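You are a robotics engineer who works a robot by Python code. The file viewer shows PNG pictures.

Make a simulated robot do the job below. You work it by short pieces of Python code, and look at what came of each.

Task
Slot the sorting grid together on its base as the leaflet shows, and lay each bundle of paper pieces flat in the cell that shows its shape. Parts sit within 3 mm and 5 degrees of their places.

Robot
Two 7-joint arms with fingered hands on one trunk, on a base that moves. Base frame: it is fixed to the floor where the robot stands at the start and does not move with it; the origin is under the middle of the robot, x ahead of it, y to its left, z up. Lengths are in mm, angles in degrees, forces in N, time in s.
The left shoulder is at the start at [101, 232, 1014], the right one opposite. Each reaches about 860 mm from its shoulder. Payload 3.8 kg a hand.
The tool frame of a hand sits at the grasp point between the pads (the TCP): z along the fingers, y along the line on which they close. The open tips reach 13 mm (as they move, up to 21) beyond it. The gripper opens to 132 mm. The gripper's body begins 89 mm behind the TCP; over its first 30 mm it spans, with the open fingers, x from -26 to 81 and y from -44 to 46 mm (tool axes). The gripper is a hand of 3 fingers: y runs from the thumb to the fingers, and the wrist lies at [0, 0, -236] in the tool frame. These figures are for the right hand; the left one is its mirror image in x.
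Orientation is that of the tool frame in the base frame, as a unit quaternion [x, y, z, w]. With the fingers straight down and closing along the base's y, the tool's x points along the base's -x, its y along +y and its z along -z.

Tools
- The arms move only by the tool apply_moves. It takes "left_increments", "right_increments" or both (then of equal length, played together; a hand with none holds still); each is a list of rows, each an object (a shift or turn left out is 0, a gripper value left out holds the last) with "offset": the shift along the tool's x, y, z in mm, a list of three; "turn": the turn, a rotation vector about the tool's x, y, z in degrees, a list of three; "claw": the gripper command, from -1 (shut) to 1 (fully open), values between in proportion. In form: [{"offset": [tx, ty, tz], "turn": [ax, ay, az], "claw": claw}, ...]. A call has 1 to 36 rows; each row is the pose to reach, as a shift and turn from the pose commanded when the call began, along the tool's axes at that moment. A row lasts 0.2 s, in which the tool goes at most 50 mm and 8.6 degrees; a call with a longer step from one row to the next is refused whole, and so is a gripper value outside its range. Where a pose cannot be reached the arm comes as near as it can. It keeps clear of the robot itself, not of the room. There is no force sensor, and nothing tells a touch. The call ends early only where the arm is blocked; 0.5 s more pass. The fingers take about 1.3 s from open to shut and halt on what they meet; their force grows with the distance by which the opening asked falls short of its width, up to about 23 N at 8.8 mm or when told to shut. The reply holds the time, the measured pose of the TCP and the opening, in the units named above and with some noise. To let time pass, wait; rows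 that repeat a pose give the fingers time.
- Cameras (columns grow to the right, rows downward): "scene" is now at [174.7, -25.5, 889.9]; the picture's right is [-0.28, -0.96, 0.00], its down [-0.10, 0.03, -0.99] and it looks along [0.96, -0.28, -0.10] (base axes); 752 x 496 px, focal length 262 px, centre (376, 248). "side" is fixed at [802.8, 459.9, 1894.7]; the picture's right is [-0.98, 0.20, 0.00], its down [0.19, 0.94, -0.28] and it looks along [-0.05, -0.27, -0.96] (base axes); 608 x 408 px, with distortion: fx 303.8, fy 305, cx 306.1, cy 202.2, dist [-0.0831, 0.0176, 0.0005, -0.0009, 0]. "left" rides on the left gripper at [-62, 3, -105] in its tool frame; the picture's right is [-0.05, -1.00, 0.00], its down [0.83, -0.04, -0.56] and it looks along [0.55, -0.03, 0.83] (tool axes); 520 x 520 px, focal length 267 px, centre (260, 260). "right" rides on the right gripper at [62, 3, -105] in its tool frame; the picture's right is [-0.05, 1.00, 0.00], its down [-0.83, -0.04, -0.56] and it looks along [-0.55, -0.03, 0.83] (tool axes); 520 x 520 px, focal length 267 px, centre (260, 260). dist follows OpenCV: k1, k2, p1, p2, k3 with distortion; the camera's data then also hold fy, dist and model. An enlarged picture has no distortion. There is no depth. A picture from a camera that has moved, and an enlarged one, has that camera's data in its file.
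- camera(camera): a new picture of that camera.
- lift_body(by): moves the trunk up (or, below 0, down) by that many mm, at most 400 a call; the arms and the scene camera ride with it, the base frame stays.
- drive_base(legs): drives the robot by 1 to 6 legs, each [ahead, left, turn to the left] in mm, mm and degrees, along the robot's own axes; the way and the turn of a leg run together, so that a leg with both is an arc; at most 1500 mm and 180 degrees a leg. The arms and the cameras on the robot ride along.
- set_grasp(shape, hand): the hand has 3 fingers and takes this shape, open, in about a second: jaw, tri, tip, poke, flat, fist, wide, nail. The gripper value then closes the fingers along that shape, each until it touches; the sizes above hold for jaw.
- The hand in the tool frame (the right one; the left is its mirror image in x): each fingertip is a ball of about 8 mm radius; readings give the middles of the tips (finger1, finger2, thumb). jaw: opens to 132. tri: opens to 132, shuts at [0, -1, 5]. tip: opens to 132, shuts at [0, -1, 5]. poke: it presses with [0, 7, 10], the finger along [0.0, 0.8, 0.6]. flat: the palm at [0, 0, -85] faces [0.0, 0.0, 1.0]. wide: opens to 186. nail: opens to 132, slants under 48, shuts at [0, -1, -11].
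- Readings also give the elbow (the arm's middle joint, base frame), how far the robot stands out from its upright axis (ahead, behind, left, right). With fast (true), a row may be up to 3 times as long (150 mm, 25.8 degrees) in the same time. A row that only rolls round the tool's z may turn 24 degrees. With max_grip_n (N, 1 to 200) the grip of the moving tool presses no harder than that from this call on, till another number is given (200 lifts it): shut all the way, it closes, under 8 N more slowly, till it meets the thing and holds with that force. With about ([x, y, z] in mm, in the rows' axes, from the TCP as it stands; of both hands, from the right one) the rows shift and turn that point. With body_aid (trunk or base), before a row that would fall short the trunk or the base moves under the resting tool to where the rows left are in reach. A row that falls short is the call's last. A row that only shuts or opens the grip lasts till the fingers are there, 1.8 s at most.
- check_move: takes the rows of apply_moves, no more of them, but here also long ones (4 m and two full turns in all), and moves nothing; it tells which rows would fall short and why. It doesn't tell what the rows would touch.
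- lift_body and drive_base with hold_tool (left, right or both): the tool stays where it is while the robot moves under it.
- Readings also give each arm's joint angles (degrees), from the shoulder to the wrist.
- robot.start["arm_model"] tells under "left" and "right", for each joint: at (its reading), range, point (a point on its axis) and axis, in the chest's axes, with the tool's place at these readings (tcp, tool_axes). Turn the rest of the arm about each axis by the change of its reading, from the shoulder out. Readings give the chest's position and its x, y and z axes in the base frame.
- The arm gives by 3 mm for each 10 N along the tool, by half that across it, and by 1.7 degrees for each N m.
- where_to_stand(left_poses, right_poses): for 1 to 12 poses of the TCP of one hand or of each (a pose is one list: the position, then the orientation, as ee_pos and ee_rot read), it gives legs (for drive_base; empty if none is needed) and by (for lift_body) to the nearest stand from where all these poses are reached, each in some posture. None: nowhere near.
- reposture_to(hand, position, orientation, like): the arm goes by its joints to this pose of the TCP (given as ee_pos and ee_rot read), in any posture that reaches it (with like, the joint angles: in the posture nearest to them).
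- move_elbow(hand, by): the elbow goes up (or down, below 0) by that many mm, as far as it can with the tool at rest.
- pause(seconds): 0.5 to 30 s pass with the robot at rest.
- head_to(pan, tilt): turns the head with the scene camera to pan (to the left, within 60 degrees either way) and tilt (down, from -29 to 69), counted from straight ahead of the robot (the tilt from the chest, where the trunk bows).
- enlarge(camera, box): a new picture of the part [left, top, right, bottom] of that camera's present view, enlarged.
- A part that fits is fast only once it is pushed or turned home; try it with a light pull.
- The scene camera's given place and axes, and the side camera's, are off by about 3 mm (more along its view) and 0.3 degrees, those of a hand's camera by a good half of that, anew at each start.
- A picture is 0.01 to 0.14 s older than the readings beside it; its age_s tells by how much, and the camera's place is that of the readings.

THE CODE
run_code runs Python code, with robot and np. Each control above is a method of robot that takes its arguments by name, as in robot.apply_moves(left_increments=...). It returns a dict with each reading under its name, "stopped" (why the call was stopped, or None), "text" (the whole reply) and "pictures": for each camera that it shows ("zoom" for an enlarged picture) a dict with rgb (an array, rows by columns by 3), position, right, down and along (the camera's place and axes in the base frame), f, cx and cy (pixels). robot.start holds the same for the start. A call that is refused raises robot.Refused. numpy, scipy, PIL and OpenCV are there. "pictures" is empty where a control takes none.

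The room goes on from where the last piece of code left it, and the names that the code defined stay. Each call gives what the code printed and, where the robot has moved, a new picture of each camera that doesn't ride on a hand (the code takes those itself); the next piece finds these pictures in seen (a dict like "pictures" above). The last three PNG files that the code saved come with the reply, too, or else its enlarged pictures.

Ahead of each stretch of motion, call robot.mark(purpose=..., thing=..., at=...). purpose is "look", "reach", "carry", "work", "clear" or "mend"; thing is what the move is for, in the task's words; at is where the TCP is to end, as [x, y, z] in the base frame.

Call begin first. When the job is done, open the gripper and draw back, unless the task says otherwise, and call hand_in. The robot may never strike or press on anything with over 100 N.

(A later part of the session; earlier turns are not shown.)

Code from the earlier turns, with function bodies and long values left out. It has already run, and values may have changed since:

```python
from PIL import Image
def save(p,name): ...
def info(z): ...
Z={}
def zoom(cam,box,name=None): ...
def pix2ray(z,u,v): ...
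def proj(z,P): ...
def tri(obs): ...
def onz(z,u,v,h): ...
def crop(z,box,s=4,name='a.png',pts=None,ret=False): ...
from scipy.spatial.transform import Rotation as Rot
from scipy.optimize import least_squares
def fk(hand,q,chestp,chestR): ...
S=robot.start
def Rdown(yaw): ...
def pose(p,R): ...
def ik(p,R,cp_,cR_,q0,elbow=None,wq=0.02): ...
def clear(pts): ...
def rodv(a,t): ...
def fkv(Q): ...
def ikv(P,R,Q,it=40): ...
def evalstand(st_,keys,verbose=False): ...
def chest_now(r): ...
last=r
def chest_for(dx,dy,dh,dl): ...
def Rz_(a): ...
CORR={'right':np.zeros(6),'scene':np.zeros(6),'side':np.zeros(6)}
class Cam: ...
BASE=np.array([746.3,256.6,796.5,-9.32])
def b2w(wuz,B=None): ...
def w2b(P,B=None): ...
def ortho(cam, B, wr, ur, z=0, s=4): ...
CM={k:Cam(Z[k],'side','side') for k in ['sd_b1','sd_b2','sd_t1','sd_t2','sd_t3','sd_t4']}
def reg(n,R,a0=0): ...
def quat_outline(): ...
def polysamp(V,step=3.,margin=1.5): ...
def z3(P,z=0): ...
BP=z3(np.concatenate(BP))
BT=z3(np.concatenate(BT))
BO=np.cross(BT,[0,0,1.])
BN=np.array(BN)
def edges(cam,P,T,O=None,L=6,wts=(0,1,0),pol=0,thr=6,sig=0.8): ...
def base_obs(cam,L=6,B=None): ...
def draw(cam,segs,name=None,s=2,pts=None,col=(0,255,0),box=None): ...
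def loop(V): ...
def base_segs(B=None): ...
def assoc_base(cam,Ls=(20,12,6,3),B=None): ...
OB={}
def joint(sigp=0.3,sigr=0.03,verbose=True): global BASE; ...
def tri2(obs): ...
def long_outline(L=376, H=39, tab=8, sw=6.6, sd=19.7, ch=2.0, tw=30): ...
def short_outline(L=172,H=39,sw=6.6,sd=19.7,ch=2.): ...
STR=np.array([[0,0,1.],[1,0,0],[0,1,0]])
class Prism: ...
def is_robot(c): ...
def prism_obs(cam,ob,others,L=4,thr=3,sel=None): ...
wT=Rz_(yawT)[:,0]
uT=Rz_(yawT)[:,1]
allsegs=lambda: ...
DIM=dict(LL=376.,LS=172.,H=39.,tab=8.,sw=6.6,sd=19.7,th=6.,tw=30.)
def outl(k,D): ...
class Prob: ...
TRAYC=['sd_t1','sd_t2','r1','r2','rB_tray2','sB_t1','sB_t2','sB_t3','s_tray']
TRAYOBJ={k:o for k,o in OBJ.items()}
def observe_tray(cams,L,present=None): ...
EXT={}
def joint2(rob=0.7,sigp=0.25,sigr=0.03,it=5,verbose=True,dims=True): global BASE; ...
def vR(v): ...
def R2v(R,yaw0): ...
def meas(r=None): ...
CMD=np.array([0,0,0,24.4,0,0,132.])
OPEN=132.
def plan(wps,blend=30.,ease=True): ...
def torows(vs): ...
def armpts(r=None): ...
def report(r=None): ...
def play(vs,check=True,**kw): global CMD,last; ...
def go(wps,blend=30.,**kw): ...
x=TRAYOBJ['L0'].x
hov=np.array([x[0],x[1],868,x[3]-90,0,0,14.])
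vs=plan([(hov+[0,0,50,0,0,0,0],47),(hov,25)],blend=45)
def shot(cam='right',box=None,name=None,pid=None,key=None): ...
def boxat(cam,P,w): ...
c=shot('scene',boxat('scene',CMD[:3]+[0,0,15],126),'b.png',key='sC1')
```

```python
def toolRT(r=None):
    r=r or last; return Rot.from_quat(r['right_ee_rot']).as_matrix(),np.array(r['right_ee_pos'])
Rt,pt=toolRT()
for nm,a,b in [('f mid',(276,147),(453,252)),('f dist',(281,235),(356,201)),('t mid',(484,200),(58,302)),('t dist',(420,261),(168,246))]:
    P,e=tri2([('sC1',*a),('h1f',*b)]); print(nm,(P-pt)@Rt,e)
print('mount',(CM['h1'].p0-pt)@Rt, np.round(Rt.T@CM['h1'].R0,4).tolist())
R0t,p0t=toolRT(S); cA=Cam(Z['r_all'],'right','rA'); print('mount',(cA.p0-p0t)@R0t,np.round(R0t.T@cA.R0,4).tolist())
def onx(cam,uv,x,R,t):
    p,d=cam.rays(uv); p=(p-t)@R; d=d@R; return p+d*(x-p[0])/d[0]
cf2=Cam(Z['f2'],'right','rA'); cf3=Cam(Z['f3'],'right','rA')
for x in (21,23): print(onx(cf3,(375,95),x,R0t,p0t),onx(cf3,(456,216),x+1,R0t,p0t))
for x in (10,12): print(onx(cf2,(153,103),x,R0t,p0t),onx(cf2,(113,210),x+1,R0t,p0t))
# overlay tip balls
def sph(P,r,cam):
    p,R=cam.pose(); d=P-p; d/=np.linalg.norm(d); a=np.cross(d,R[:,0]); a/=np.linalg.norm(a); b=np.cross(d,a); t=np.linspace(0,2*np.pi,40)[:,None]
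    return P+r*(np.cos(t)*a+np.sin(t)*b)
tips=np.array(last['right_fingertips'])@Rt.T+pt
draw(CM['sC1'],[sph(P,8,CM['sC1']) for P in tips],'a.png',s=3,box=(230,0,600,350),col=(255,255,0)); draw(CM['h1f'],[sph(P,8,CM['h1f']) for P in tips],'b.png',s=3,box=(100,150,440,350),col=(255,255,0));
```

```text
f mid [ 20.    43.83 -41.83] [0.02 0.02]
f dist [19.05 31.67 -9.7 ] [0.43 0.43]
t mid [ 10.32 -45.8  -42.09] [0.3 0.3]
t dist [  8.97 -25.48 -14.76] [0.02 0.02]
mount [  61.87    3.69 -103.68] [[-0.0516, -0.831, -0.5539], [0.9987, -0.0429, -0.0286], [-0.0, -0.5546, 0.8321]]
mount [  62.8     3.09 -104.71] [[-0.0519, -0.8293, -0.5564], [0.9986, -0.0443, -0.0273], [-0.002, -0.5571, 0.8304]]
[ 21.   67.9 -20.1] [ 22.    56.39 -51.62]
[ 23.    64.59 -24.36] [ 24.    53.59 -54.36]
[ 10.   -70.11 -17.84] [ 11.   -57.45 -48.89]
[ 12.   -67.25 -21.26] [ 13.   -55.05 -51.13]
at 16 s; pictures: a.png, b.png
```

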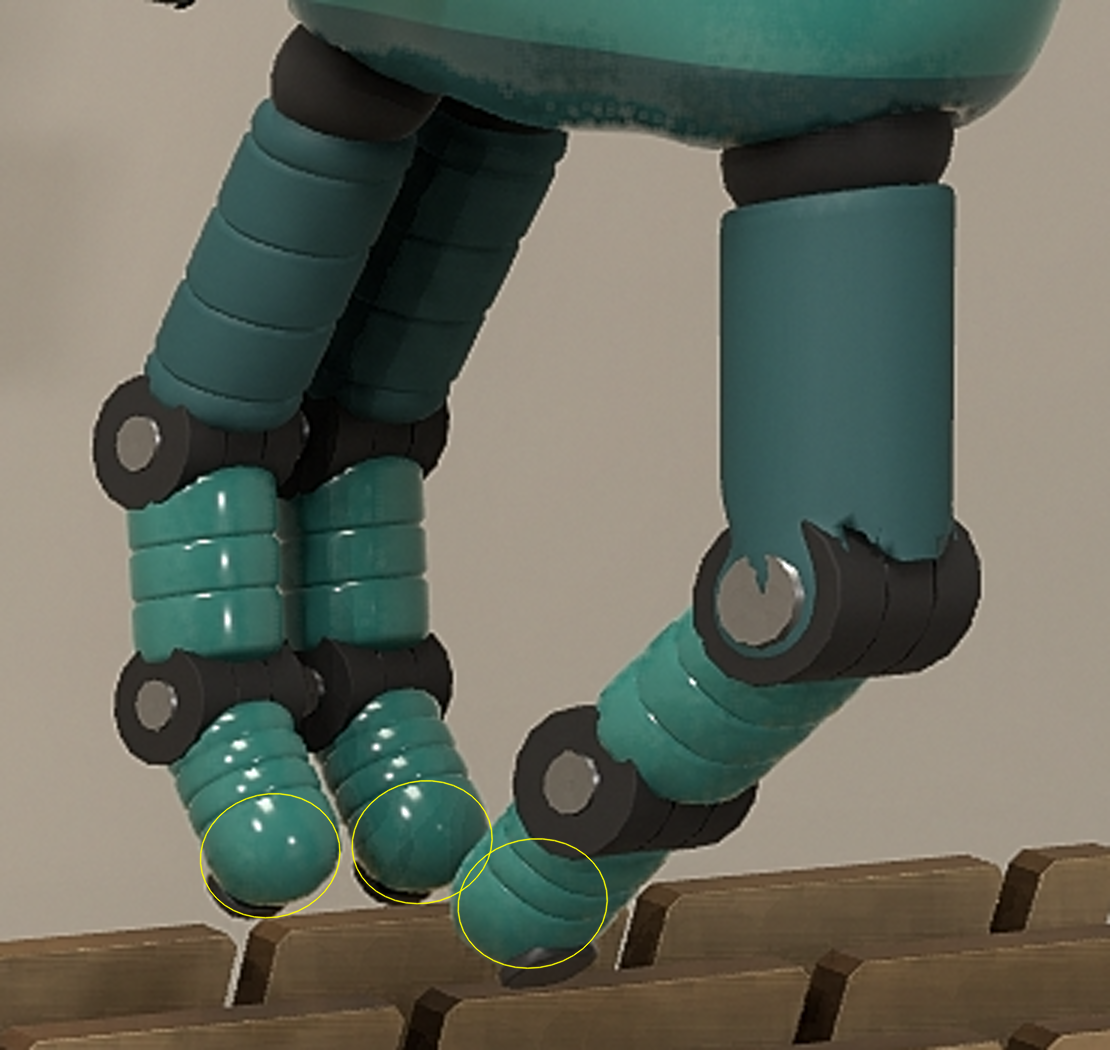

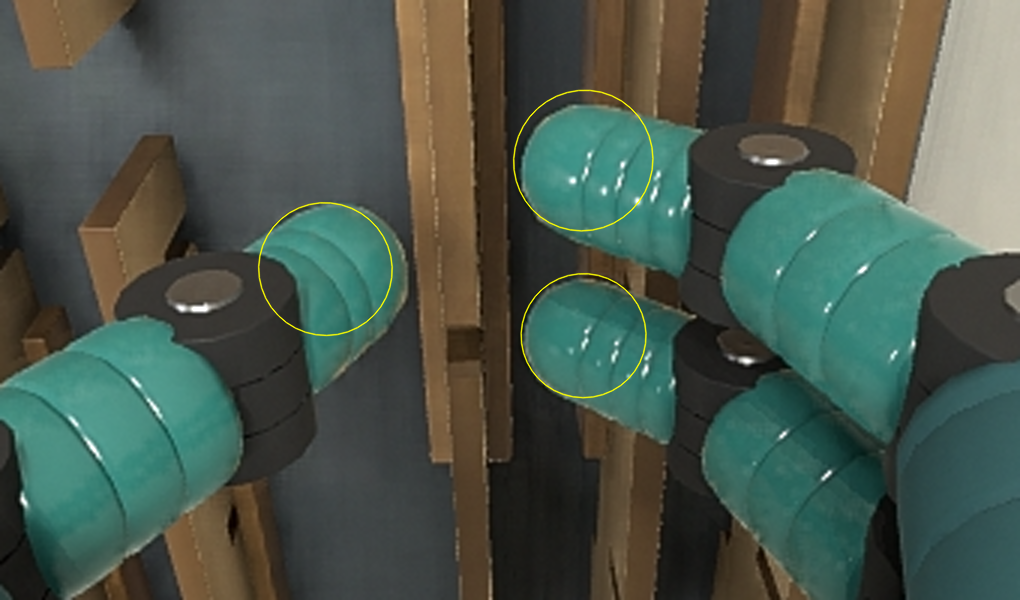

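```python
print(last['chest position'],last['trunk travel left (down, up)'],last['robot x, y, heading'])
x=TRAYOBJ['L2'].x
g=np.array([x[0],x[1],828,x[3]-90,0,0,12.])
vs=plan([(g+[0,0,32,0,0,0,0],25),(g,10),(g+[0,0,60,0,0,0,0],25)],blend=1)
print(robot.check_move(right_increments=torows(vs))['text'])
cpN,cRN=chest_now(last)
for ry_ in (0,-5,-8):
  for dz in (0,60):
    q,e,pts=ik(g[:3]+[0,0,dz],vR(g+[0,0,0,0,0,ry_,0]),cpN,cRN,np.array(last['right_joint angles'])); print(ry_,dz,q.round(0),round(e,2),pts[3])
```

```text
[145.6, 307.6, 1165.7] [-460.0, 21.0] [145.0, 307.4, 24.4]
every row is in reach
right fingertips at the last pose, as now bent (base frame): [[824.0, -200.0, 884.0], [821.0, -224.0, 884.0], [792.0, -208.0, 886.0]]
0 0 [ 65.  75. -92.  15. 132. -75. -19.] 0.14 [ 551.47  -66.52 1122.19]
0 60 [ 73.  84. -95.  29. 128. -76. -13.] 0.02 [ 538.36  -90.82 1176.98]
-5 0 [ 68.  80. -97.  30. 126. -69. -10.] 0.02 [ 544.19  -82.11 1149.23]
-5 60 [ 76.  87. -98.  37. 121. -73.  -6.] 0.01 [ 533.86  -95.6  1190.49]
-8 0 [ 70.  81. -99.  34. 123. -67.  -5.] 0.02 [ 543.44  -83.8  1157.18]
-8 60 [  78.   87. -100.   40.  118.  -72.   -3.] 0.01 [ 532.78  -96.35 1195.76]
at 16 s; pictures: scene, side
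```

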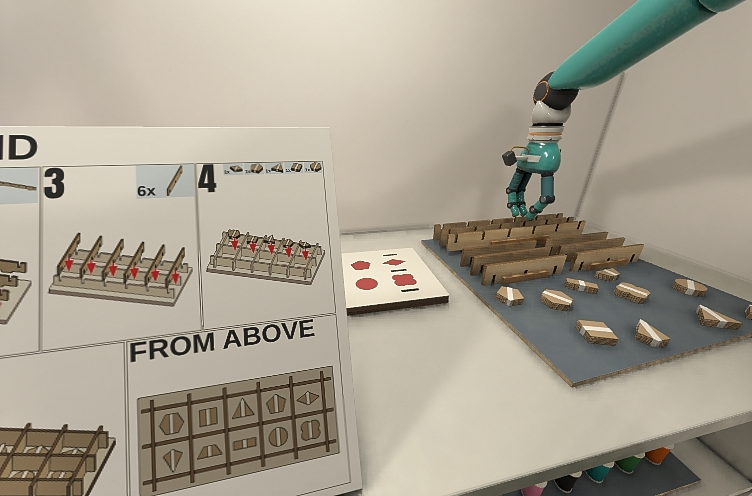

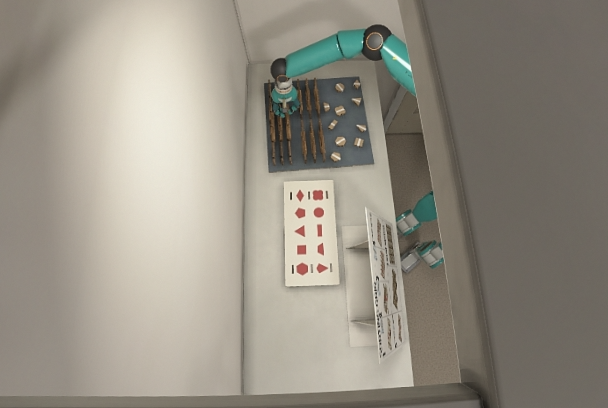

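```python
PAIRS=[(R0t,p0t,cA.R0,cA.p0),(Rt,pt,CM['h1'].R0,CM['h1'].p0)]
_c=Cam(Z['r_b'],'right'); PAIRS.append((Rot.from_quat([-0.213,0.977,0,0]).as_matrix(),np.array([437.0,315.8,1261.3]),_c.R0,_c.p0))
def mount():
    return Rot.from_matrix(np.array([a.T@c for a,b,c,d in PAIRS])).mean().as_matrix(), np.mean([(d-b)@a for a,b,c,d in PAIRS],0)
MR,MP=mount(); print(MP,np.round(MR,4).tolist())
def toolfromcam(c):
    R=c.R0@MR.T; return R,c.p0-R@MP
def report(r=None):
    global HC,POSE
    r=r or last; HC=shot('right'); a,b=toolRT(r); PAIRS.append((a,b,HC.R0,HC.p0))
    R,p=toolfromcam(HC); POSE=np.r_[p,R2v(R,CMD[3]),r['right_grip_width']]
    print('t',r['t'],'stopped',r['stopped'],'| pose',POSE,'err',(POSE-CMD)[:6],'read-cam',(meas(r)-POSE)[:6],'\n  q',r['right_joint angles'],'elbow',r['right_elbow'],'leaf',round(clear(armpts(r))),'tips',r['right_fingertips'])
report()
robot.mark(purpose='reach',thing='far long strip',at=[807,-211,832])
g=np.array([x[0],x[1],852,x[3]-90,0,-4,12.])
go([(g+[0,0,14,0,0,0,0],30),(g,12)],blend=12)
save(HC.z,'a.png')
```

```text
[  62.56    3.22 -104.83] [[-0.0514, -0.8301, -0.5552], [0.9987, -0.043, -0.0281], [-0.0005, -0.5559, 0.8312]]
t 16.2 stopped None | pose [ 744.96 -205.37  870.15  -96.01   -0.06    0.01   13.3 ] err [ 0.99 -1.41  2.15  0.25 -0.06  0.01] read-cam [-0.36  0.57  1.25  0.01 -0.02 -0.09] 
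  q [72.0, 101.4, -98.0, 62.8, 124.1, -62.9, -1.3] elbow [477.8, -144.7, 1229.6] leaf 364 tips [[12.0, 14.7, 6.1], [-12.2, 15.2, 6.3], [0.5, -16.3, 3.8]]
t 17.5 stopped None | pose [ 806.95 -212.02  854.85  -96.1    -0.21   -4.06   10.8 ] err [-0.47 -1.36  2.85  0.18 -0.21 -0.06] read-cam [ 1.25  0.42 -1.55  0.1   0.08 -0.07] 
  q [72.7, 83.1, -101.2, 32.8, 127.9, -69.7, -9.7] elbow [538.8, -88.8, 1168.2] leaf 335 tips [[13.0, 14.0, 6.7], [-11.5, 13.5, 5.7], [0.4, -15.3, 3.8]]
at 17 s; pictures: scene, side, a.png
```

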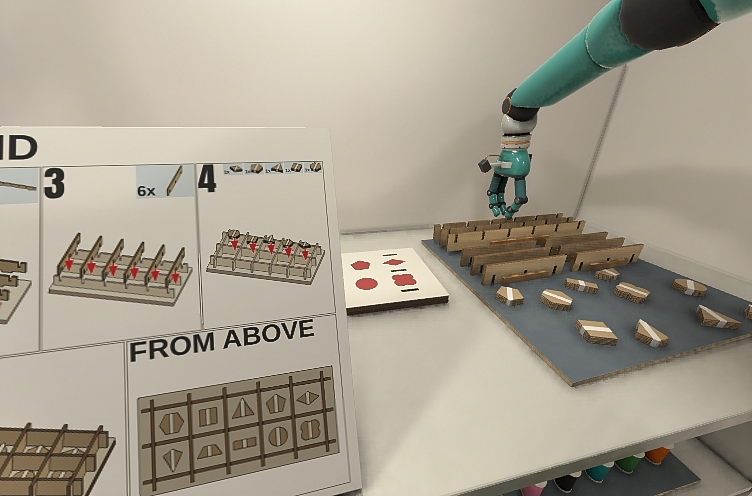

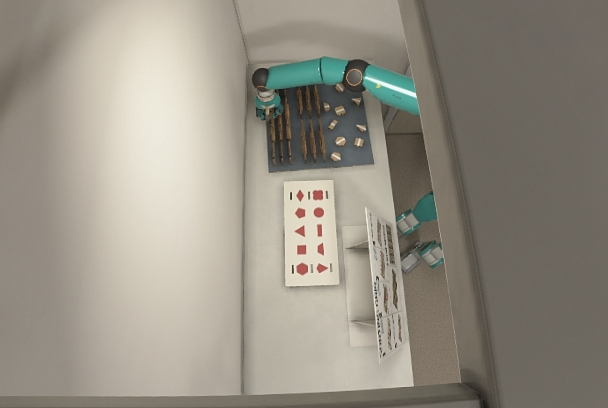

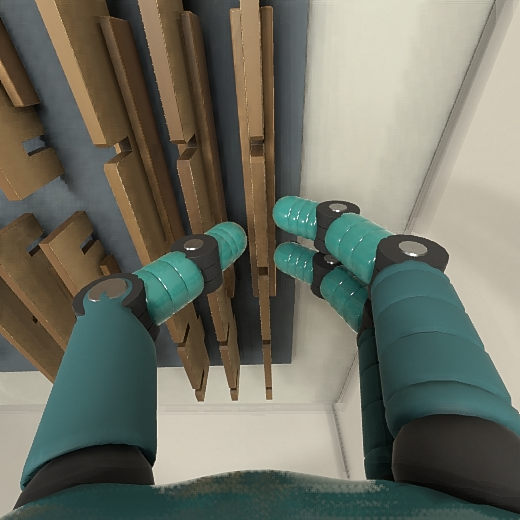

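```python
CM['h2a']=shot('right',[160,0,420,260]); CM['h2b']=shot('right',[0,0,260,260]); CM['h2c']=shot('right',[150,200,370,420])
for L,rob in [(6,2),(4,1),(3,.6)]:
    observe_tray(['h2a','h2b','h2c'],L); pb=joint2(rob=rob,it=3,verbose=(L==3),dims=False,sigp=0.5,sigr=0.06)
R,p=toolfromcam(HC)
HC.extra=EXT[HC.pid]
print('strip in tool',(TRAYOBJ['L2'].x[:3]+[0,0,40]-p)@R)
for P in np.array(last['right_fingertips']): print(P)
draw(CM['h2a'],TRAYOBJ['L2'].segs(),'a.png',s=2);
```

```text
cost 989 base [742.26 256.03 798.72  -9.3 ] [0.52 0.43 1.17 0.06]
{'LL': 378.0, 'LS': 174.0, 'H': 40.0, 'tab': 8.0, 'sw': 6.6, 'sd': 20.2, 'th': 6.0, 'tw': 30.0}
right [-0.56  1.35  1.73  0.04  0.09 -0.14] [0.35 0.79 0.97 0.04 0.05 0.06]
scene [-1.28  0.25  0.34  0.37 -0.11 -0.26] [0.52 1.14 0.65 0.04 0.07 0.04]
side [-0.34 -0.29 -2.92  0.1   0.19 -0.12] [1.71 1.67 1.15 0.08 0.08 0.07]
L0 [ 743.64 -203.46  796.86   -6.26   -0.02    0.23] [0.33 0.43 1.17 0.06 0.03 0.11]
Sl0 [625.06 -89.83 788.84  -6.24  -0.     0.52] [0.32 0.36 1.17 0.07 0.04 0.12]
Sr0 [ 603.41 -288.87  788.94   -6.26   -0.01    0.33] [0.36 0.36 1.18 0.07 0.05 0.15]
L1 [ 775.55 -206.99  796.86   -6.28   -0.04    0.04] [0.33 0.46 1.17 0.06 0.03 0.1 ]
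Sl1 [660.99 -93.79 788.71  -6.25  -0.04   0.17] [0.33 0.38 1.17 0.07 0.04 0.15]
Sr1 [ 639.13 -292.71  788.75   -6.27    0.11    0.47] [0.36 0.37 1.18 0.07 0.04 0.14]
L2 [ 807.42 -210.56  796.75   -6.27   -0.02    0.03] [0.33 0.48 1.18 0.06 0.03 0.12]
Sl2 [696.72 -97.77 788.55  -6.29  -0.25   0.34] [0.32 0.4  1.17 0.07 0.04 0.11]
Sr2 [ 674.97 -296.67  788.82   -6.24   -0.03    0.25] [0.36 0.39 1.18 0.07 0.04 0.12]
Eside [-0. -0. -0.  0.  0. -0.] [0. 0. 0. 0. 0. 0.]
Er16.2 [-0.08  0.39 -0.86 -0.03 -0.01 -0.04] [0.34 0.33 0.3  0.04 0.04 0.04]
EsB [ 0.12  0.02 -0.06  0.01  0.01 -0.01] [0.33 0.32 0.34 0.04 0.04 0.04]
ErB [ 0.    0.31  0.2  -0.    0.01 -0.01] [0.43 0.43 0.37 0.04 0.04 0.03]
Er17.5 [ 0.16 -0.42  0.91 -0.01  0.03  0.02] [0.34 0.34 0.31 0.04 0.04 0.04]
EsA [-0.27  0.07  0.09  0.01 -0.01  0.01] [0.38 0.35 0.41 0.04 0.04 0.04]
Es16.2 [ 0.12 -0.08 -0.02 -0.01 -0.   -0.01] [0.33 0.32 0.34 0.04 0.04 0.04]
ErA [-0.13 -0.16 -0.1   0.04 -0.02  0.01] [0.42 0.4  0.35 0.04 0.04 0.03]
strip in tool [ 2.78  0.24 17.95]
[13.  14.   6.7]
[-11.5  13.5   5.7]
[  0.4 -15.3   3.8]
at 17 s; pictures: a.png
```

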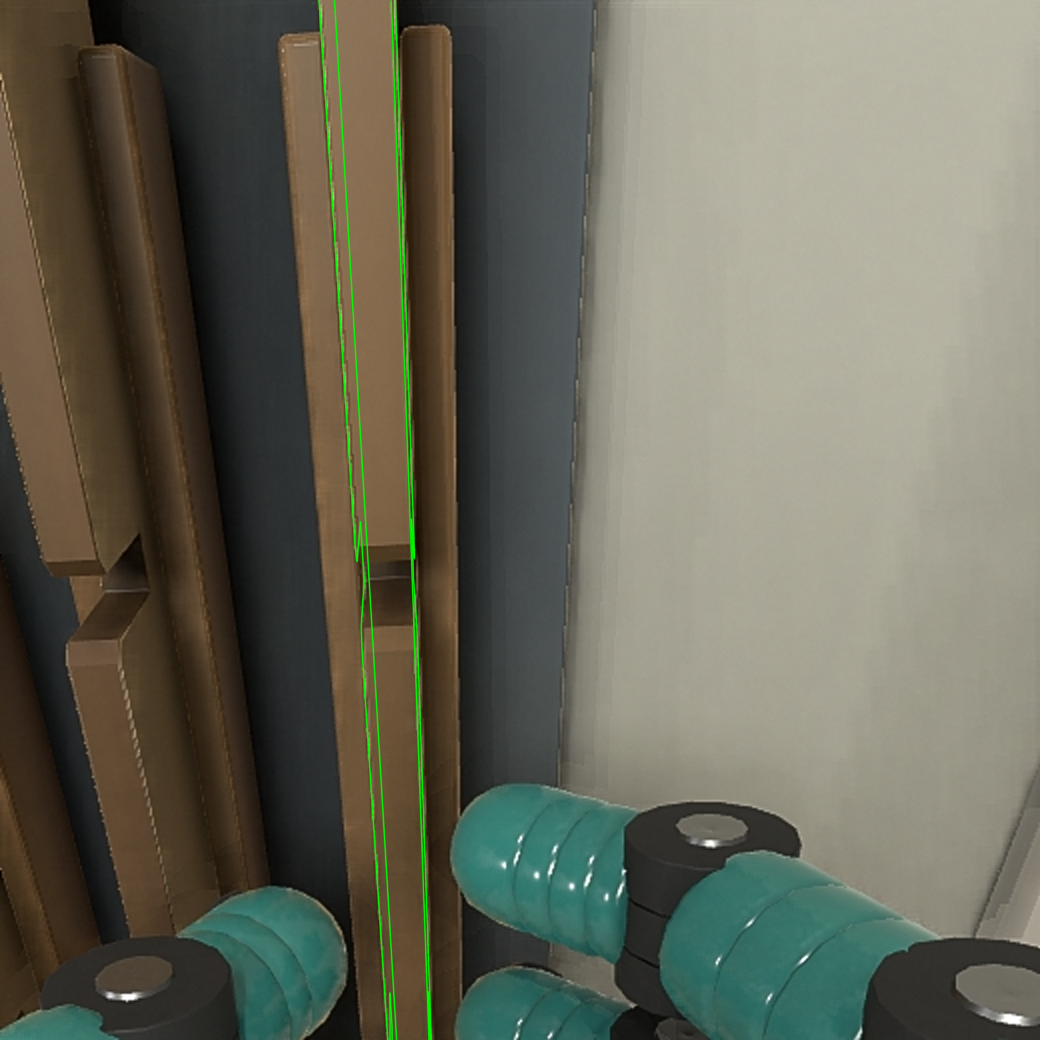

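```python
g=CMD.copy(); g[:3]+=0.7*wT+1.4*uT+[0,0,-21]
vs=plan([(g,8)]); gc=g.copy(); gc[6]=0
play(vs+[gc])
save(HC.z,'a.png')
c=shot('scene',boxat('scene',CMD[:3]+[0,0,5],126),'b.png',key='sD1')
```

```text
t 19.4 stopped None | pose [ 809.03 -211.71  834.29  -96.08   -0.31   -4.09    2.8 ] err [ 0.75 -2.36  3.29  0.2  -0.31 -0.09] read-cam [-0.53  1.81 -2.39 -0.    0.01 -0.03] 
  q [69.5, 80.1, -99.9, 29.4, 129.2, -68.6, -10.9] elbow [545.9, -80.7, 1154.1] leaf 329 tips [[12.3, 8.5, 5.2], [-12.3, 8.1, 5.5], [-0.2, -9.2, 2.9]]
at 19 s; pictures: scene, side, a.png, b.png
```

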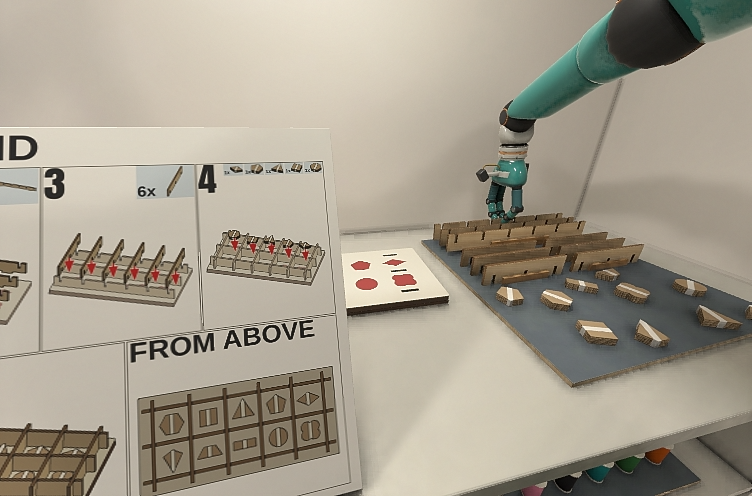

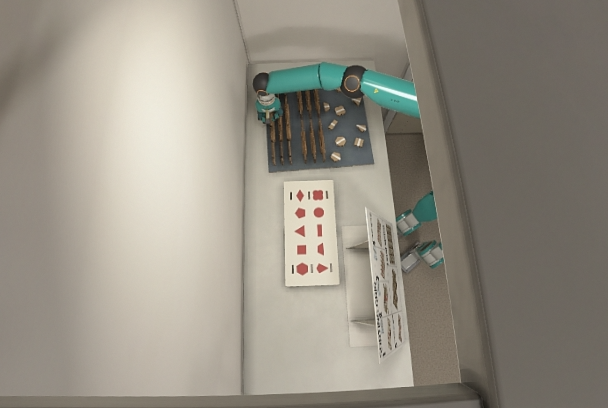

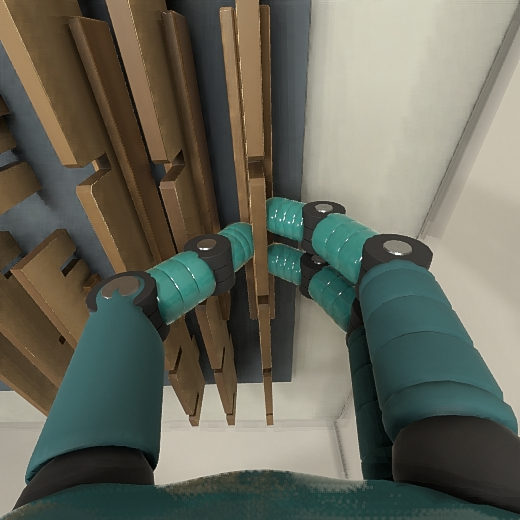

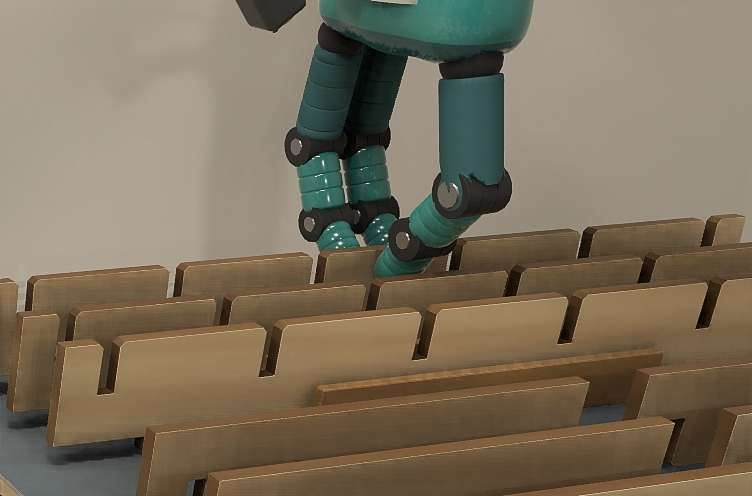

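```python
G0=CMD.copy()
tgt=b2w([68,0,0])
robot.mark(purpose='carry',thing='first long strip',at=[float(tgt[0]),float(tgt[1]),833])
up=G0+[0,0,28,0,0,0,0]; up2=G0+[0,0,68,0,0,0,0]
hv=G0.copy(); hv[:2]+=tgt[:2]-TRAYOBJ['L2'].x[:2]; hv[3]+=BASE[3]-TRAYOBJ['L2'].x[3]; hv[2]+=(BASE[2]-TRAYOBJ['L2'].x[2])+8+9
hv2=hv.copy(); hv2[2]=up2[2]
go([(up,12,5),(up2,30,20),(hv2,45,30),(hv,14)])
save(HC.z,'a.png')
c=shot('scene',[335,215,461,298],'b.png'); c=shot('side',[240,170,410,290],'c.png')
```

```text
t 23.2 stopped None | pose [808.45 247.15 852.63 -99.02   0.03  -3.95   2.1 ] err [-1.78  0.89  2.66  0.29  0.03  0.05] read-cam [ 2.55 -1.35 -1.23  0.01 -0.03 -0.12] 
  q [96.2, 56.3, -100.8, 63.7, 106.0, -70.9, 57.7] elbow [605.3, 73.9, 1193.9] leaf 183 tips [[12.3, 8.5, 5.2], [-12.3, 8.1, 5.5], [-0.2, -9.2, 2.9]]
at 23 s; pictures: scene, side, a.png, b.png, c.png
```

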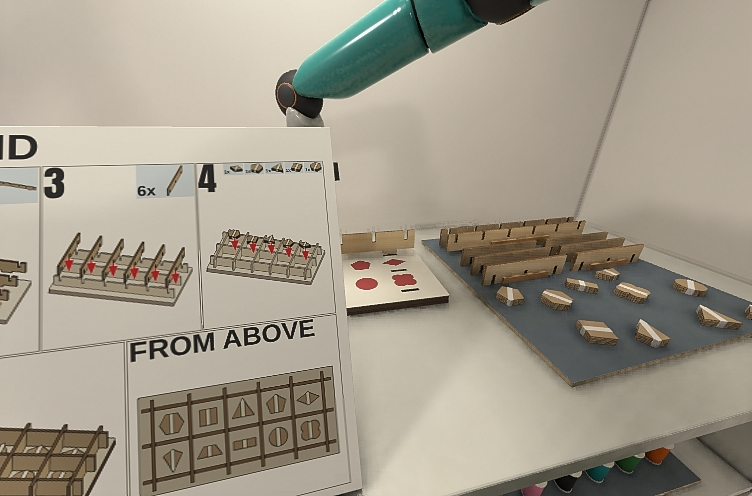

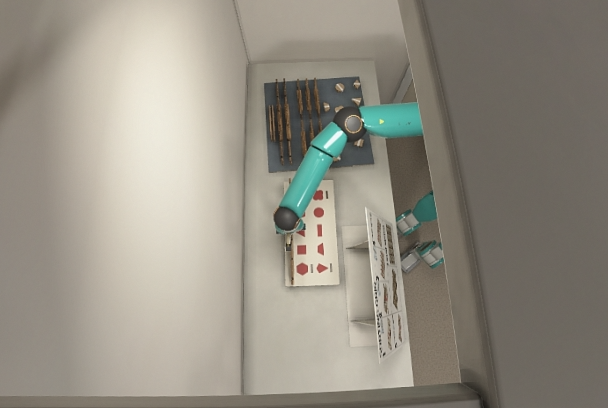

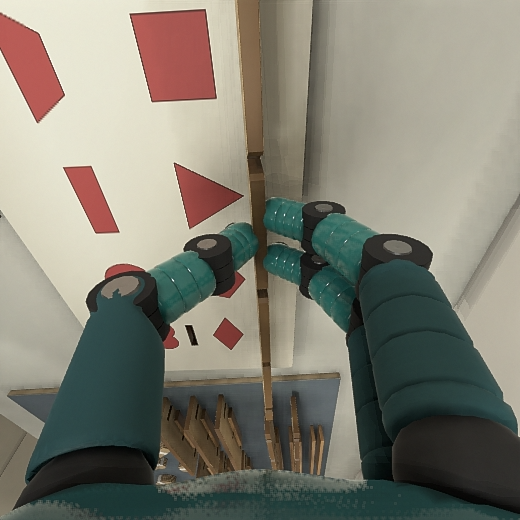

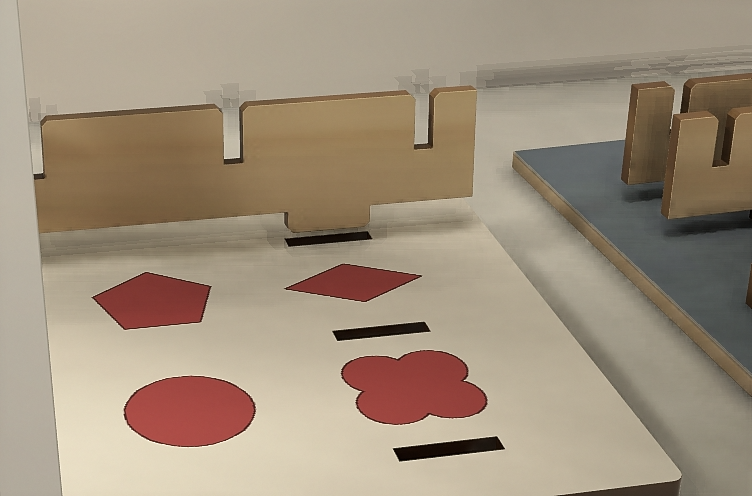

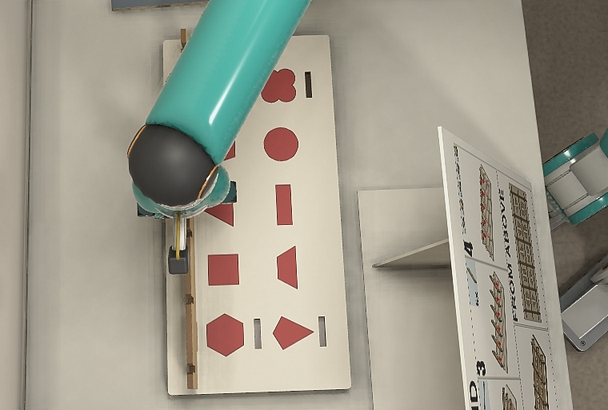

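```python
PLACED={}
def base_obs(cam,L=6,B=None,occ=None):
    B=BASE if B is None else B
    P=b2w(BP,B); T=BT@Rz_(B[3]).T; O=BO@Rz_(B[3]).T
    m,n,ok,d=edges(cam,P,T,O,L=L,wts=(0,1,0),pol=1,thr=6)
    ins=cam.sample(m-n*3); out=cam.sample(m+n*3.5)
    with np.errstate(invalid='ignore'):
        red=(ins[:,0]>1.5*ins[:,1])&(ins[:,0]>1.5*ins[:,2])&(np.abs(ins[:,1]-ins[:,2])<0.25*ins[:,1])
        wh=(out[:,1]>0.86*out[:,0])&(out[:,0]>0.95*out[:,1])&(out[:,1]>1.35*ins[:,1])
    ok&=wh&np.where(BN=='slot',ins[:,0]>=0.95*ins[:,1],red)
    c=cam.pose()[0]
    for o in (occ or []): ok&=~o.hides(P+[0,0,.4],c)
    ok&=~leaf_hides(P,c)
    return dict(idx=np.where(ok)[0],m=m[ok],n=n[ok],d=d[ok])
LEAF=[np.array(p,float) for p in ([583,264,1047],[648,678,1047],[437,291,784],[500,702,786])]
def leaf_hides(P,c):
    a=LEAF[1]-LEAF[0]; b=LEAF[2]-LEAF[0]; n=np.cross(a,b); d=c-P; t=((LEAF[0]-P)@n)/(d@n); X=P+d*t[:,None]-LEAF[0]
    s1=X@a/(a@a); s2=X@b/(b@b); return (t>0)&(t<1)&(s1>-0.012)&(s1<1.01)&(s2>-0.015)&(s2<1.01)
def woodish(c):
    c=np.nan_to_num(c); return (c[...,0]>1.13*c[...,1])&(c[...,1]>1.17*c[...,2])
def pobs(c,ob,others,L):
    o=prism_obs(c,ob,others,L=L); P=ob.pts()[0][o['idx']]
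    k=(woodish(c.sample(o['m']+2.5*o['n']))|woodish(c.sample(o['m']-2.5*o['n'])))&~leaf_hides(P,c.pose()[0])
    o={a:b[k] for a,b in o.items()}; o['Pl']=ob.local()[0][o['idx']]; return o
ESIG={'right':np.r_[[1.2]*3,[.15]*3],'scene':np.r_[[.6]*3,[.06]*3],'side':np.r_[[.02]*3,[.002]*3]}
def measure(objs,cams,Ls=((10,3),(6,1.5),(3,.7),(2.5,.5)),fixed=(),psig=(5,5,5,2,2,5),bsig=(1,1,.05,.3),verbose=True):
    """objs: dict of Prisms to fit; fixed: Prisms that only hide"""
    global BASE,LASTOBS
    B0_=BASE.copy(); x0={k:o.x.copy() for k,o in objs.items()}
    for L,rob in Ls:
        pb=Prob(); pb.add('B',BASE,B0_,bsig); LASTOBS=[]
        for k,o in objs.items(): pb.add(k,o.x,x0[k],psig)
        allo=list(objs.values())+list(fixed)
        for i,c in enumerate(cams):
            if 'E'+c.pid not in pb.blocks: pb.add('E'+c.pid,c.extra,None,ESIG[c.kind])
            o=base_obs(c,L=L,occ=allo); ms=[]
            if len(o['idx'])>5:
                pb.add('dl%d'%i,[0.3],[0.3],[0.3]); ms.append(o['m'])
                pb.term(lambda B,E,dl,c=c,o=o:np.sum((c.proj(b2w(BP[o['idx']],B),CORR[c.kind]+E)-o['m'])*o['n'],1)-dl*-1,['B','E'+c.pid,'dl%d'%i],rob,min(1,(60/len(o['idx']))**.5)/0.4)
            for k,ob in objs.items():
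                o=pobs(c,ob,[j for j in allo if j is not ob],L)
                if len(o['idx'])<4: continue
                ms.append(o['m'])
                def f(x,E,c=c,o=o,ob=ob):
                    R,t=ob.RT(x); return np.sum((c.proj(o['Pl']@R.T+t,CORR[c.kind]+E)-o['m'])*o['n'],1)
                pb.term(f,[k,'E'+c.pid],rob,min(1,(40/len(o['idx']))**.5)/0.5)
            LASTOBS.append(np.concatenate(ms) if ms else np.zeros((0,2)))
        b=pb.solve(3); BASE=b['B']
        for k,o in objs.items(): o.x=b[k]
        for c in cams: c.extra=EXT[c.pid]=b['E'+c.pid]
    if verbose:
        print('base',BASE,pb.sd['B'],'cost',round(pb.cost),{k:b[k] for k in b if k[0]=='E' and k!='Eside'})
        for k,o in objs.items(): print(k,'in base',w2b(o.x[:3]),'ang',o.x[3:]-[BASE[3],0,0],'sd',pb.sd[k])
    return pb
def tabs(o):
    R,t=o.RT(); return w2b(np.array([[136,-8,0],[-136,-8,0],[0,40,0]])@R.T+t)
def longcams():
    return [shot('right',[110,0,330,220]),shot('right',[0,0,260,260]),shot('right',[170,270,330,430]),shot('right',[215,340,302,427]),shot('scene',[335,225,461,308]),shot('side',[262,172,363,240]),shot('side',[262,226,363,294])]
cur=Prism(long_outline(378,40,8,6.6,20.2,2,30),6,[*b2w([68,0,17]),BASE[3],0,0],STR)
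cams=longcams()
measure({'cur':cur},cams); print(tabs(cur))
def sheet(ims,name,cols=2):
    h=max(i.shape[0] for i in ims); w=max(i.shape[1] for i in ims); rows=(len(ims)+cols-1)//cols
    S_=np.zeros((rows*h,cols*w,3),np.uint8)
    for i,im in enumerate(ims): S_[i//cols*h:i//cols*h+im.shape[0],i%cols*w:i%cols*w+im.shape[1]]=im
    Image.fromarray(S_).save(name)
sheet([draw(cams[i],cur.segs()+base_segs(),s=1.5) for i in (0,2,3,6)],'a.png'); draw(cams[4],cur.segs()+base_segs(),'b.png',s=2);
```

```text
base [742.27 256.06 798.72  -9.28] [0.05 0.06 0.05 0.02] cost 279 {'Er23.2': array([ 2.8 ,  0.2 ,  0.87, -0.09, -0.03, -0.  ]), 'Es23.2': array([ 0.22,  0.15,  0.56,  0.01, -0.02, -0.03])}
cur in base [67.31  1.15 13.33] ang [-0.05 -0.1   3.01] sd [0.06 0.09 0.15 0.02 0.06 0.04]
[[  67.01  137.14    5.11]
 [  66.77 -134.86    5.58]
 [  69.41    1.22   53.28]]
at 23 s; pictures: a.png, b.png
```

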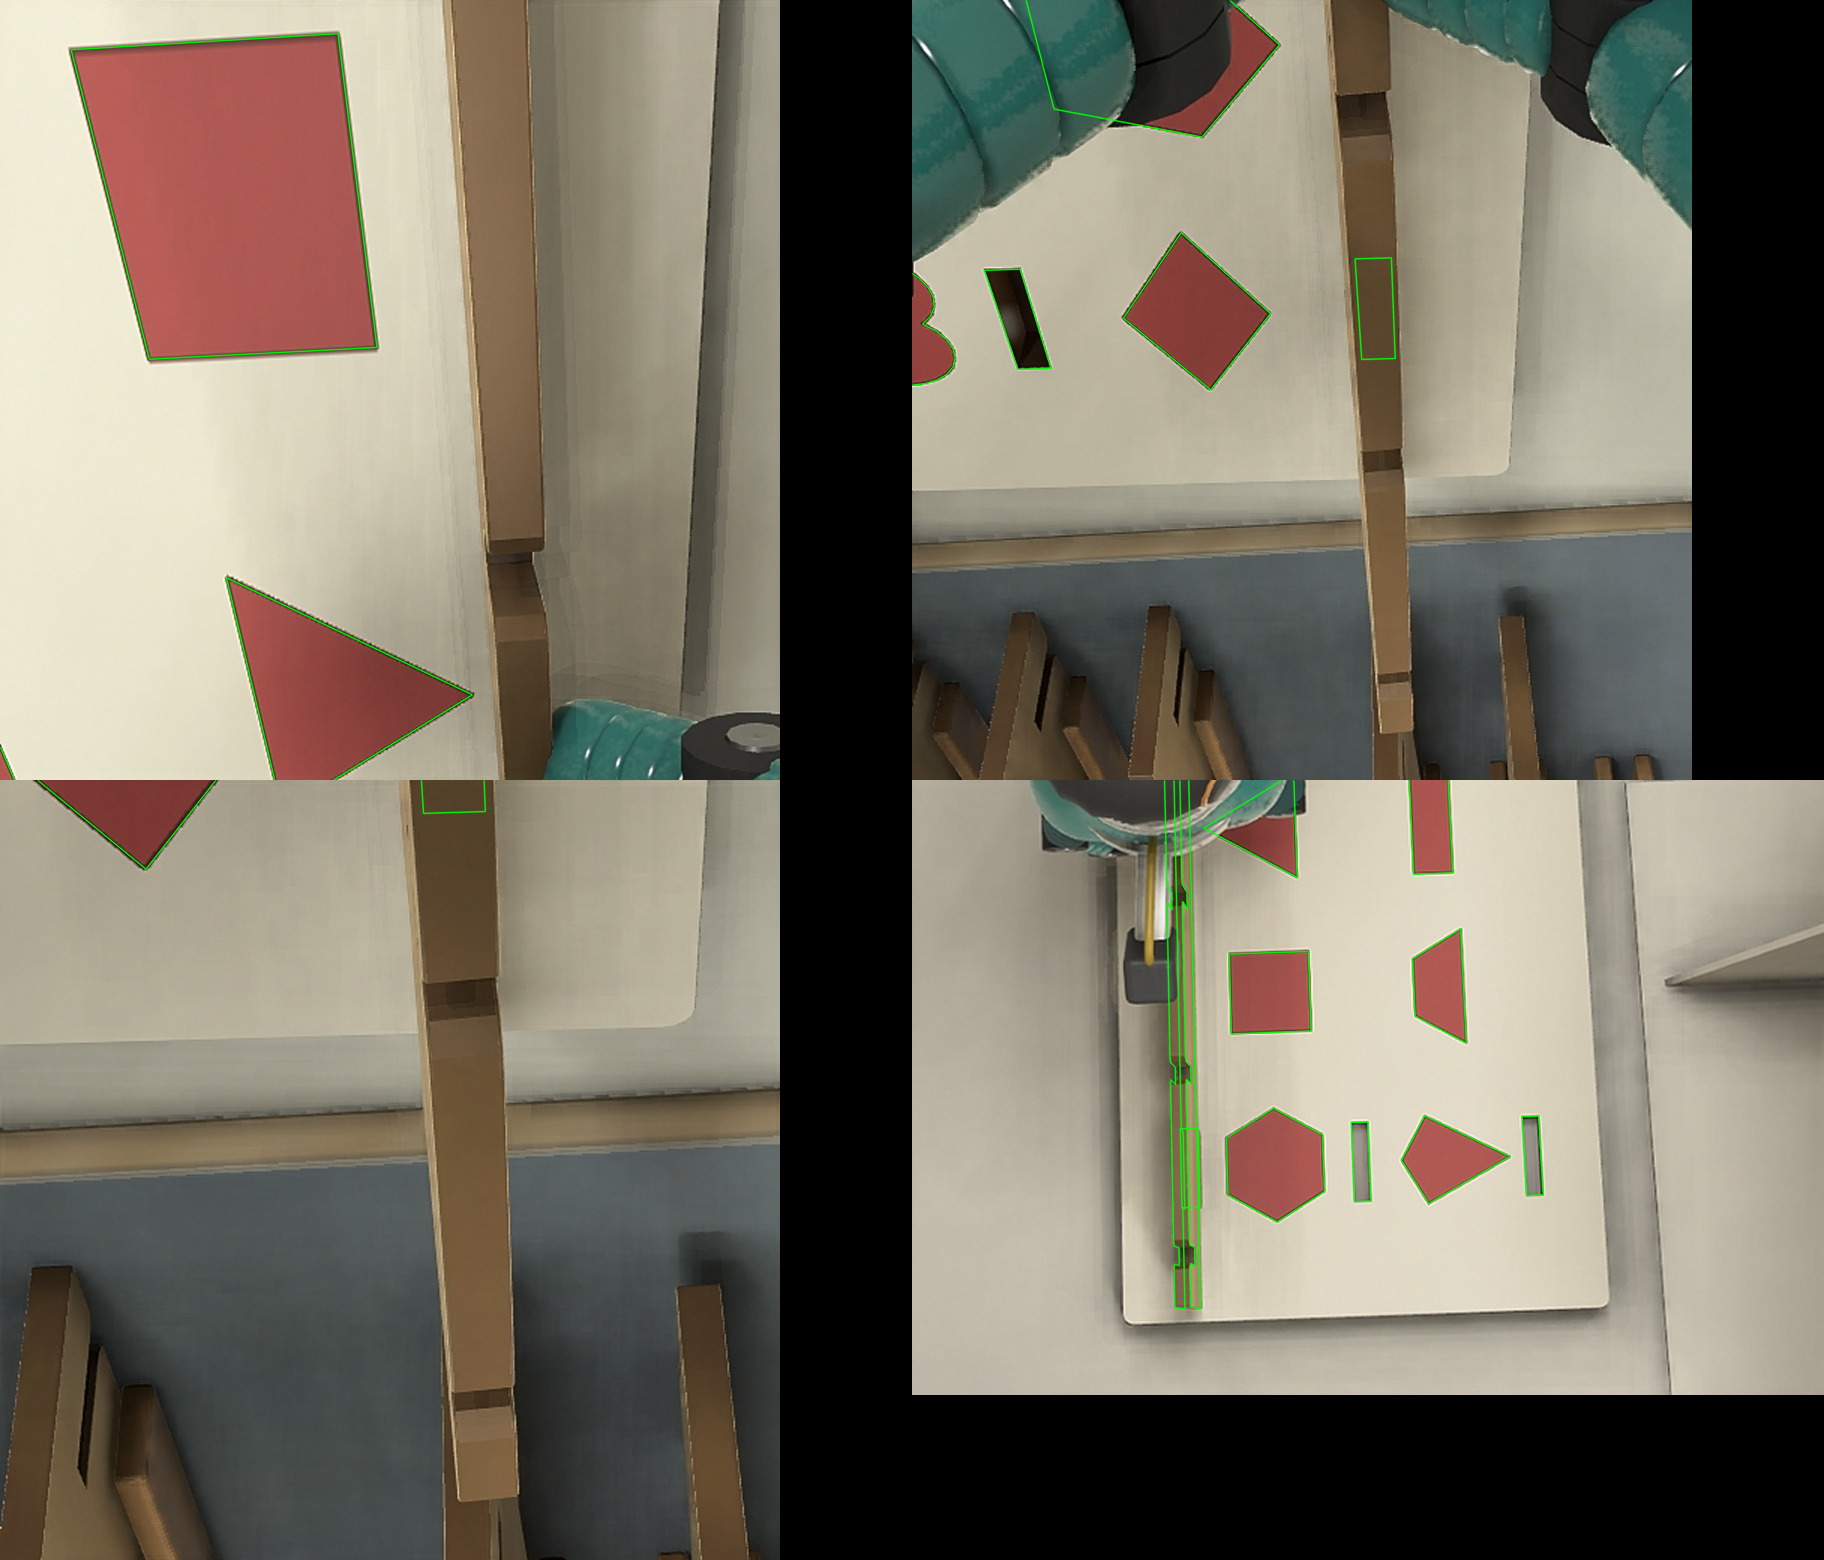

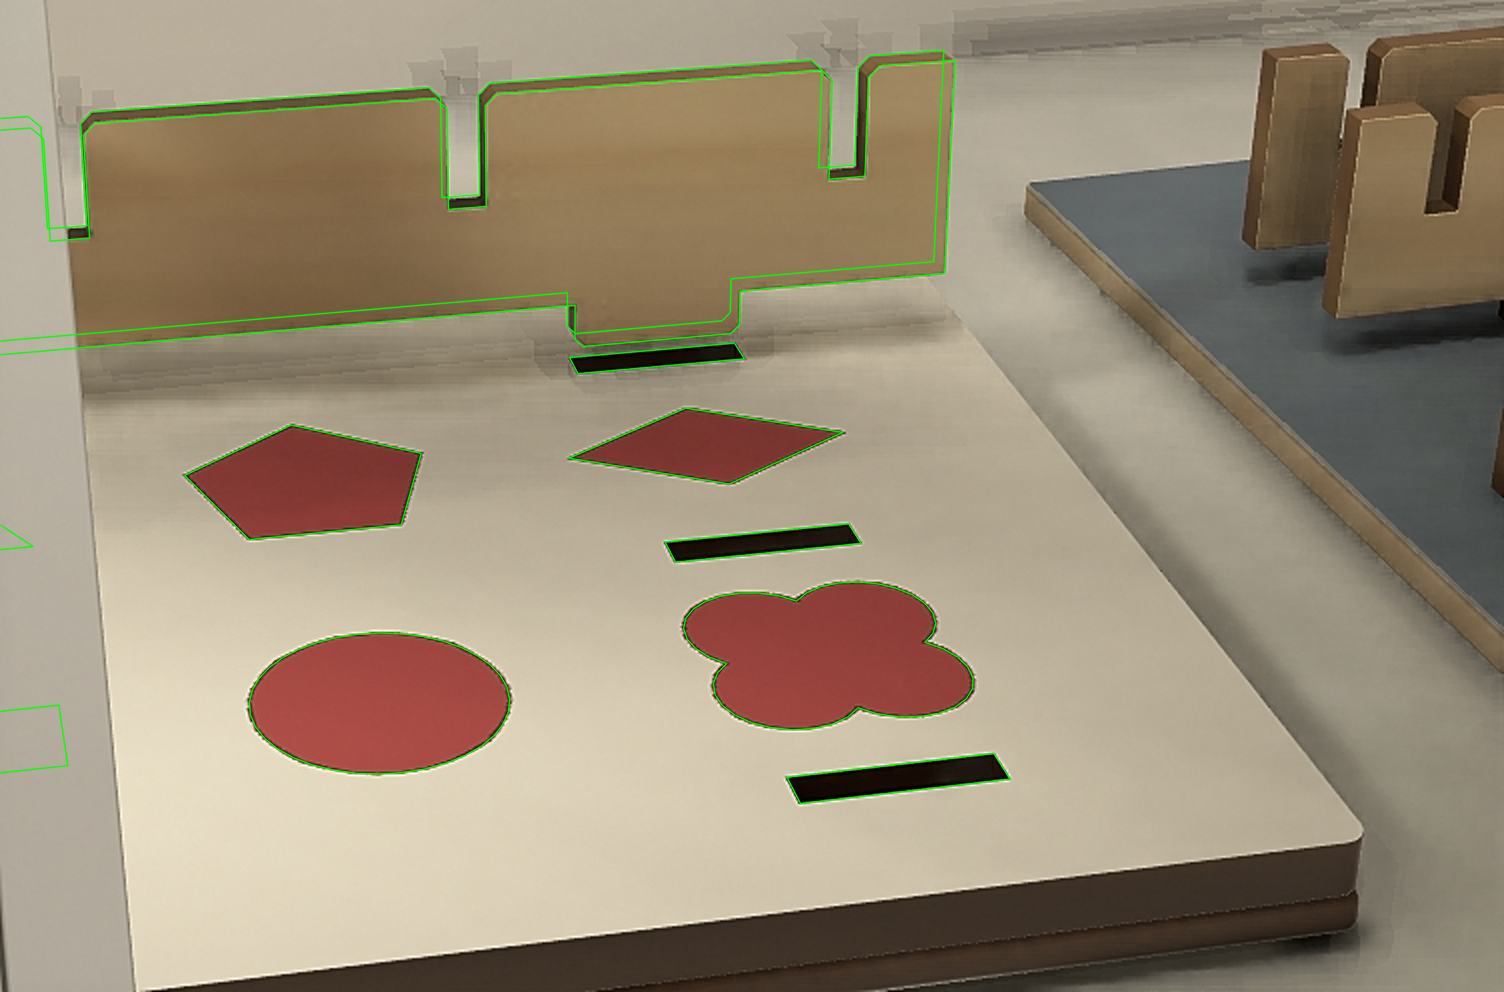

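```python
def shifted(ob,xd,opening=None):
    """CMD that takes the held thing to pose xd"""
    R,t=ob.RT(); Rd,td=ob.RT(np.array(xd,float)); dR=Rd@R.T
    v=CMD.copy(); v[:3]=td+dR@(CMD[:3]-t); v[3:6]=R2v(dR@vR(CMD),CMD[3]+xd[3]-ob.x[3])
    if opening is not None: v[6]=opening
    return v
def longx(w,h): return np.r_[b2w([w,0,h]),BASE[3],0,0]
def carry_to(ob,xd,sp=3,**kw):
    v=shifted(ob,xd); r=go([(v,sp)],**kw); ob.x=np.array(xd,float); return r
def inhand(ob):
    R,t=ob.RT(); c=cams[0]; p,Rc=c.pose(); Rt_=Rc@Rot.from_rotvec(np.radians(CORR['right'][3:])).as_matrix().T@MR.T; pt_=p-Rt_@(MP+MR@CORR['right'][:3])
    print('top centre in tool',(R@[0,40,0]+t-pt_)@Rt_,'tcp',pt_,'ang',R2v(Rt_,CMD[3]),'err',np.r_[pt_,R2v(Rt_,CMD[3])]-CMD[:6])
inhand(cur)
carry_to(cur,longx(68,8+1.5))
cams=longcams(); measure({'cur':cur},cams,Ls=((8,2),(4,1),(2.5,.5))); print(tabs(cur)); inhand(cur)
draw(cams[4],cur.segs()+base_segs(),'b.png',s=1);
```

```text
top centre in tool [ 0.33 -0.04  0.16] tcp [810.95 245.75 852.17] ang [-99.03   0.06  -4.03] err [ 0.73 -0.51  2.21  0.28  0.06 -0.03]
t 24.0 stopped None | pose [808.56 244.05 849.84 -99.22  -2.94  -3.65   2.1 ] err [-0.18 -1.21  3.69  0.14  0.07  0.25] read-cam [-0.06  1.05 -1.54  0.05 -0.04 -0.09] 
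  q [97.6, 57.9, -103.7, 68.6, 103.7, -66.9, 61.8] elbow [606.4, 69.3, 1199.7] leaf 179 tips [[12.3, 8.5, 5.2], [-12.3, 8.1, 5.5], [-0.2, -9.2, 2.9]]
base [742.26 256.05 798.71  -9.28] [0.05 0.06 0.05 0.01] cost 289 {'Er24.0': array([ 0.54, -1.46,  0.43, -0.12,  0.11, -0.01]), 'Es24.0': array([ 0.28,  0.03,  0.58,  0.  , -0.01, -0.02])}
cur in base [68.26 -0.06  9.8 ] ang [-0.06  0.16 -0.08] sd [0.06 0.11 0.16 0.01 0.07 0.04]
[[  68.43  135.96    2.18]
 [  68.12 -136.04    1.41]
 [  68.21   -0.17   49.8 ]]
top centre in tool [ 0.34 -0.04  0.27] tcp [809.52 244.56 848.8 ] ang [-99.15  -3.02  -3.78] err [ 0.78 -0.71  2.65  0.21 -0.01  0.12]
at 24 s; pictures: scene, side, b.png
```

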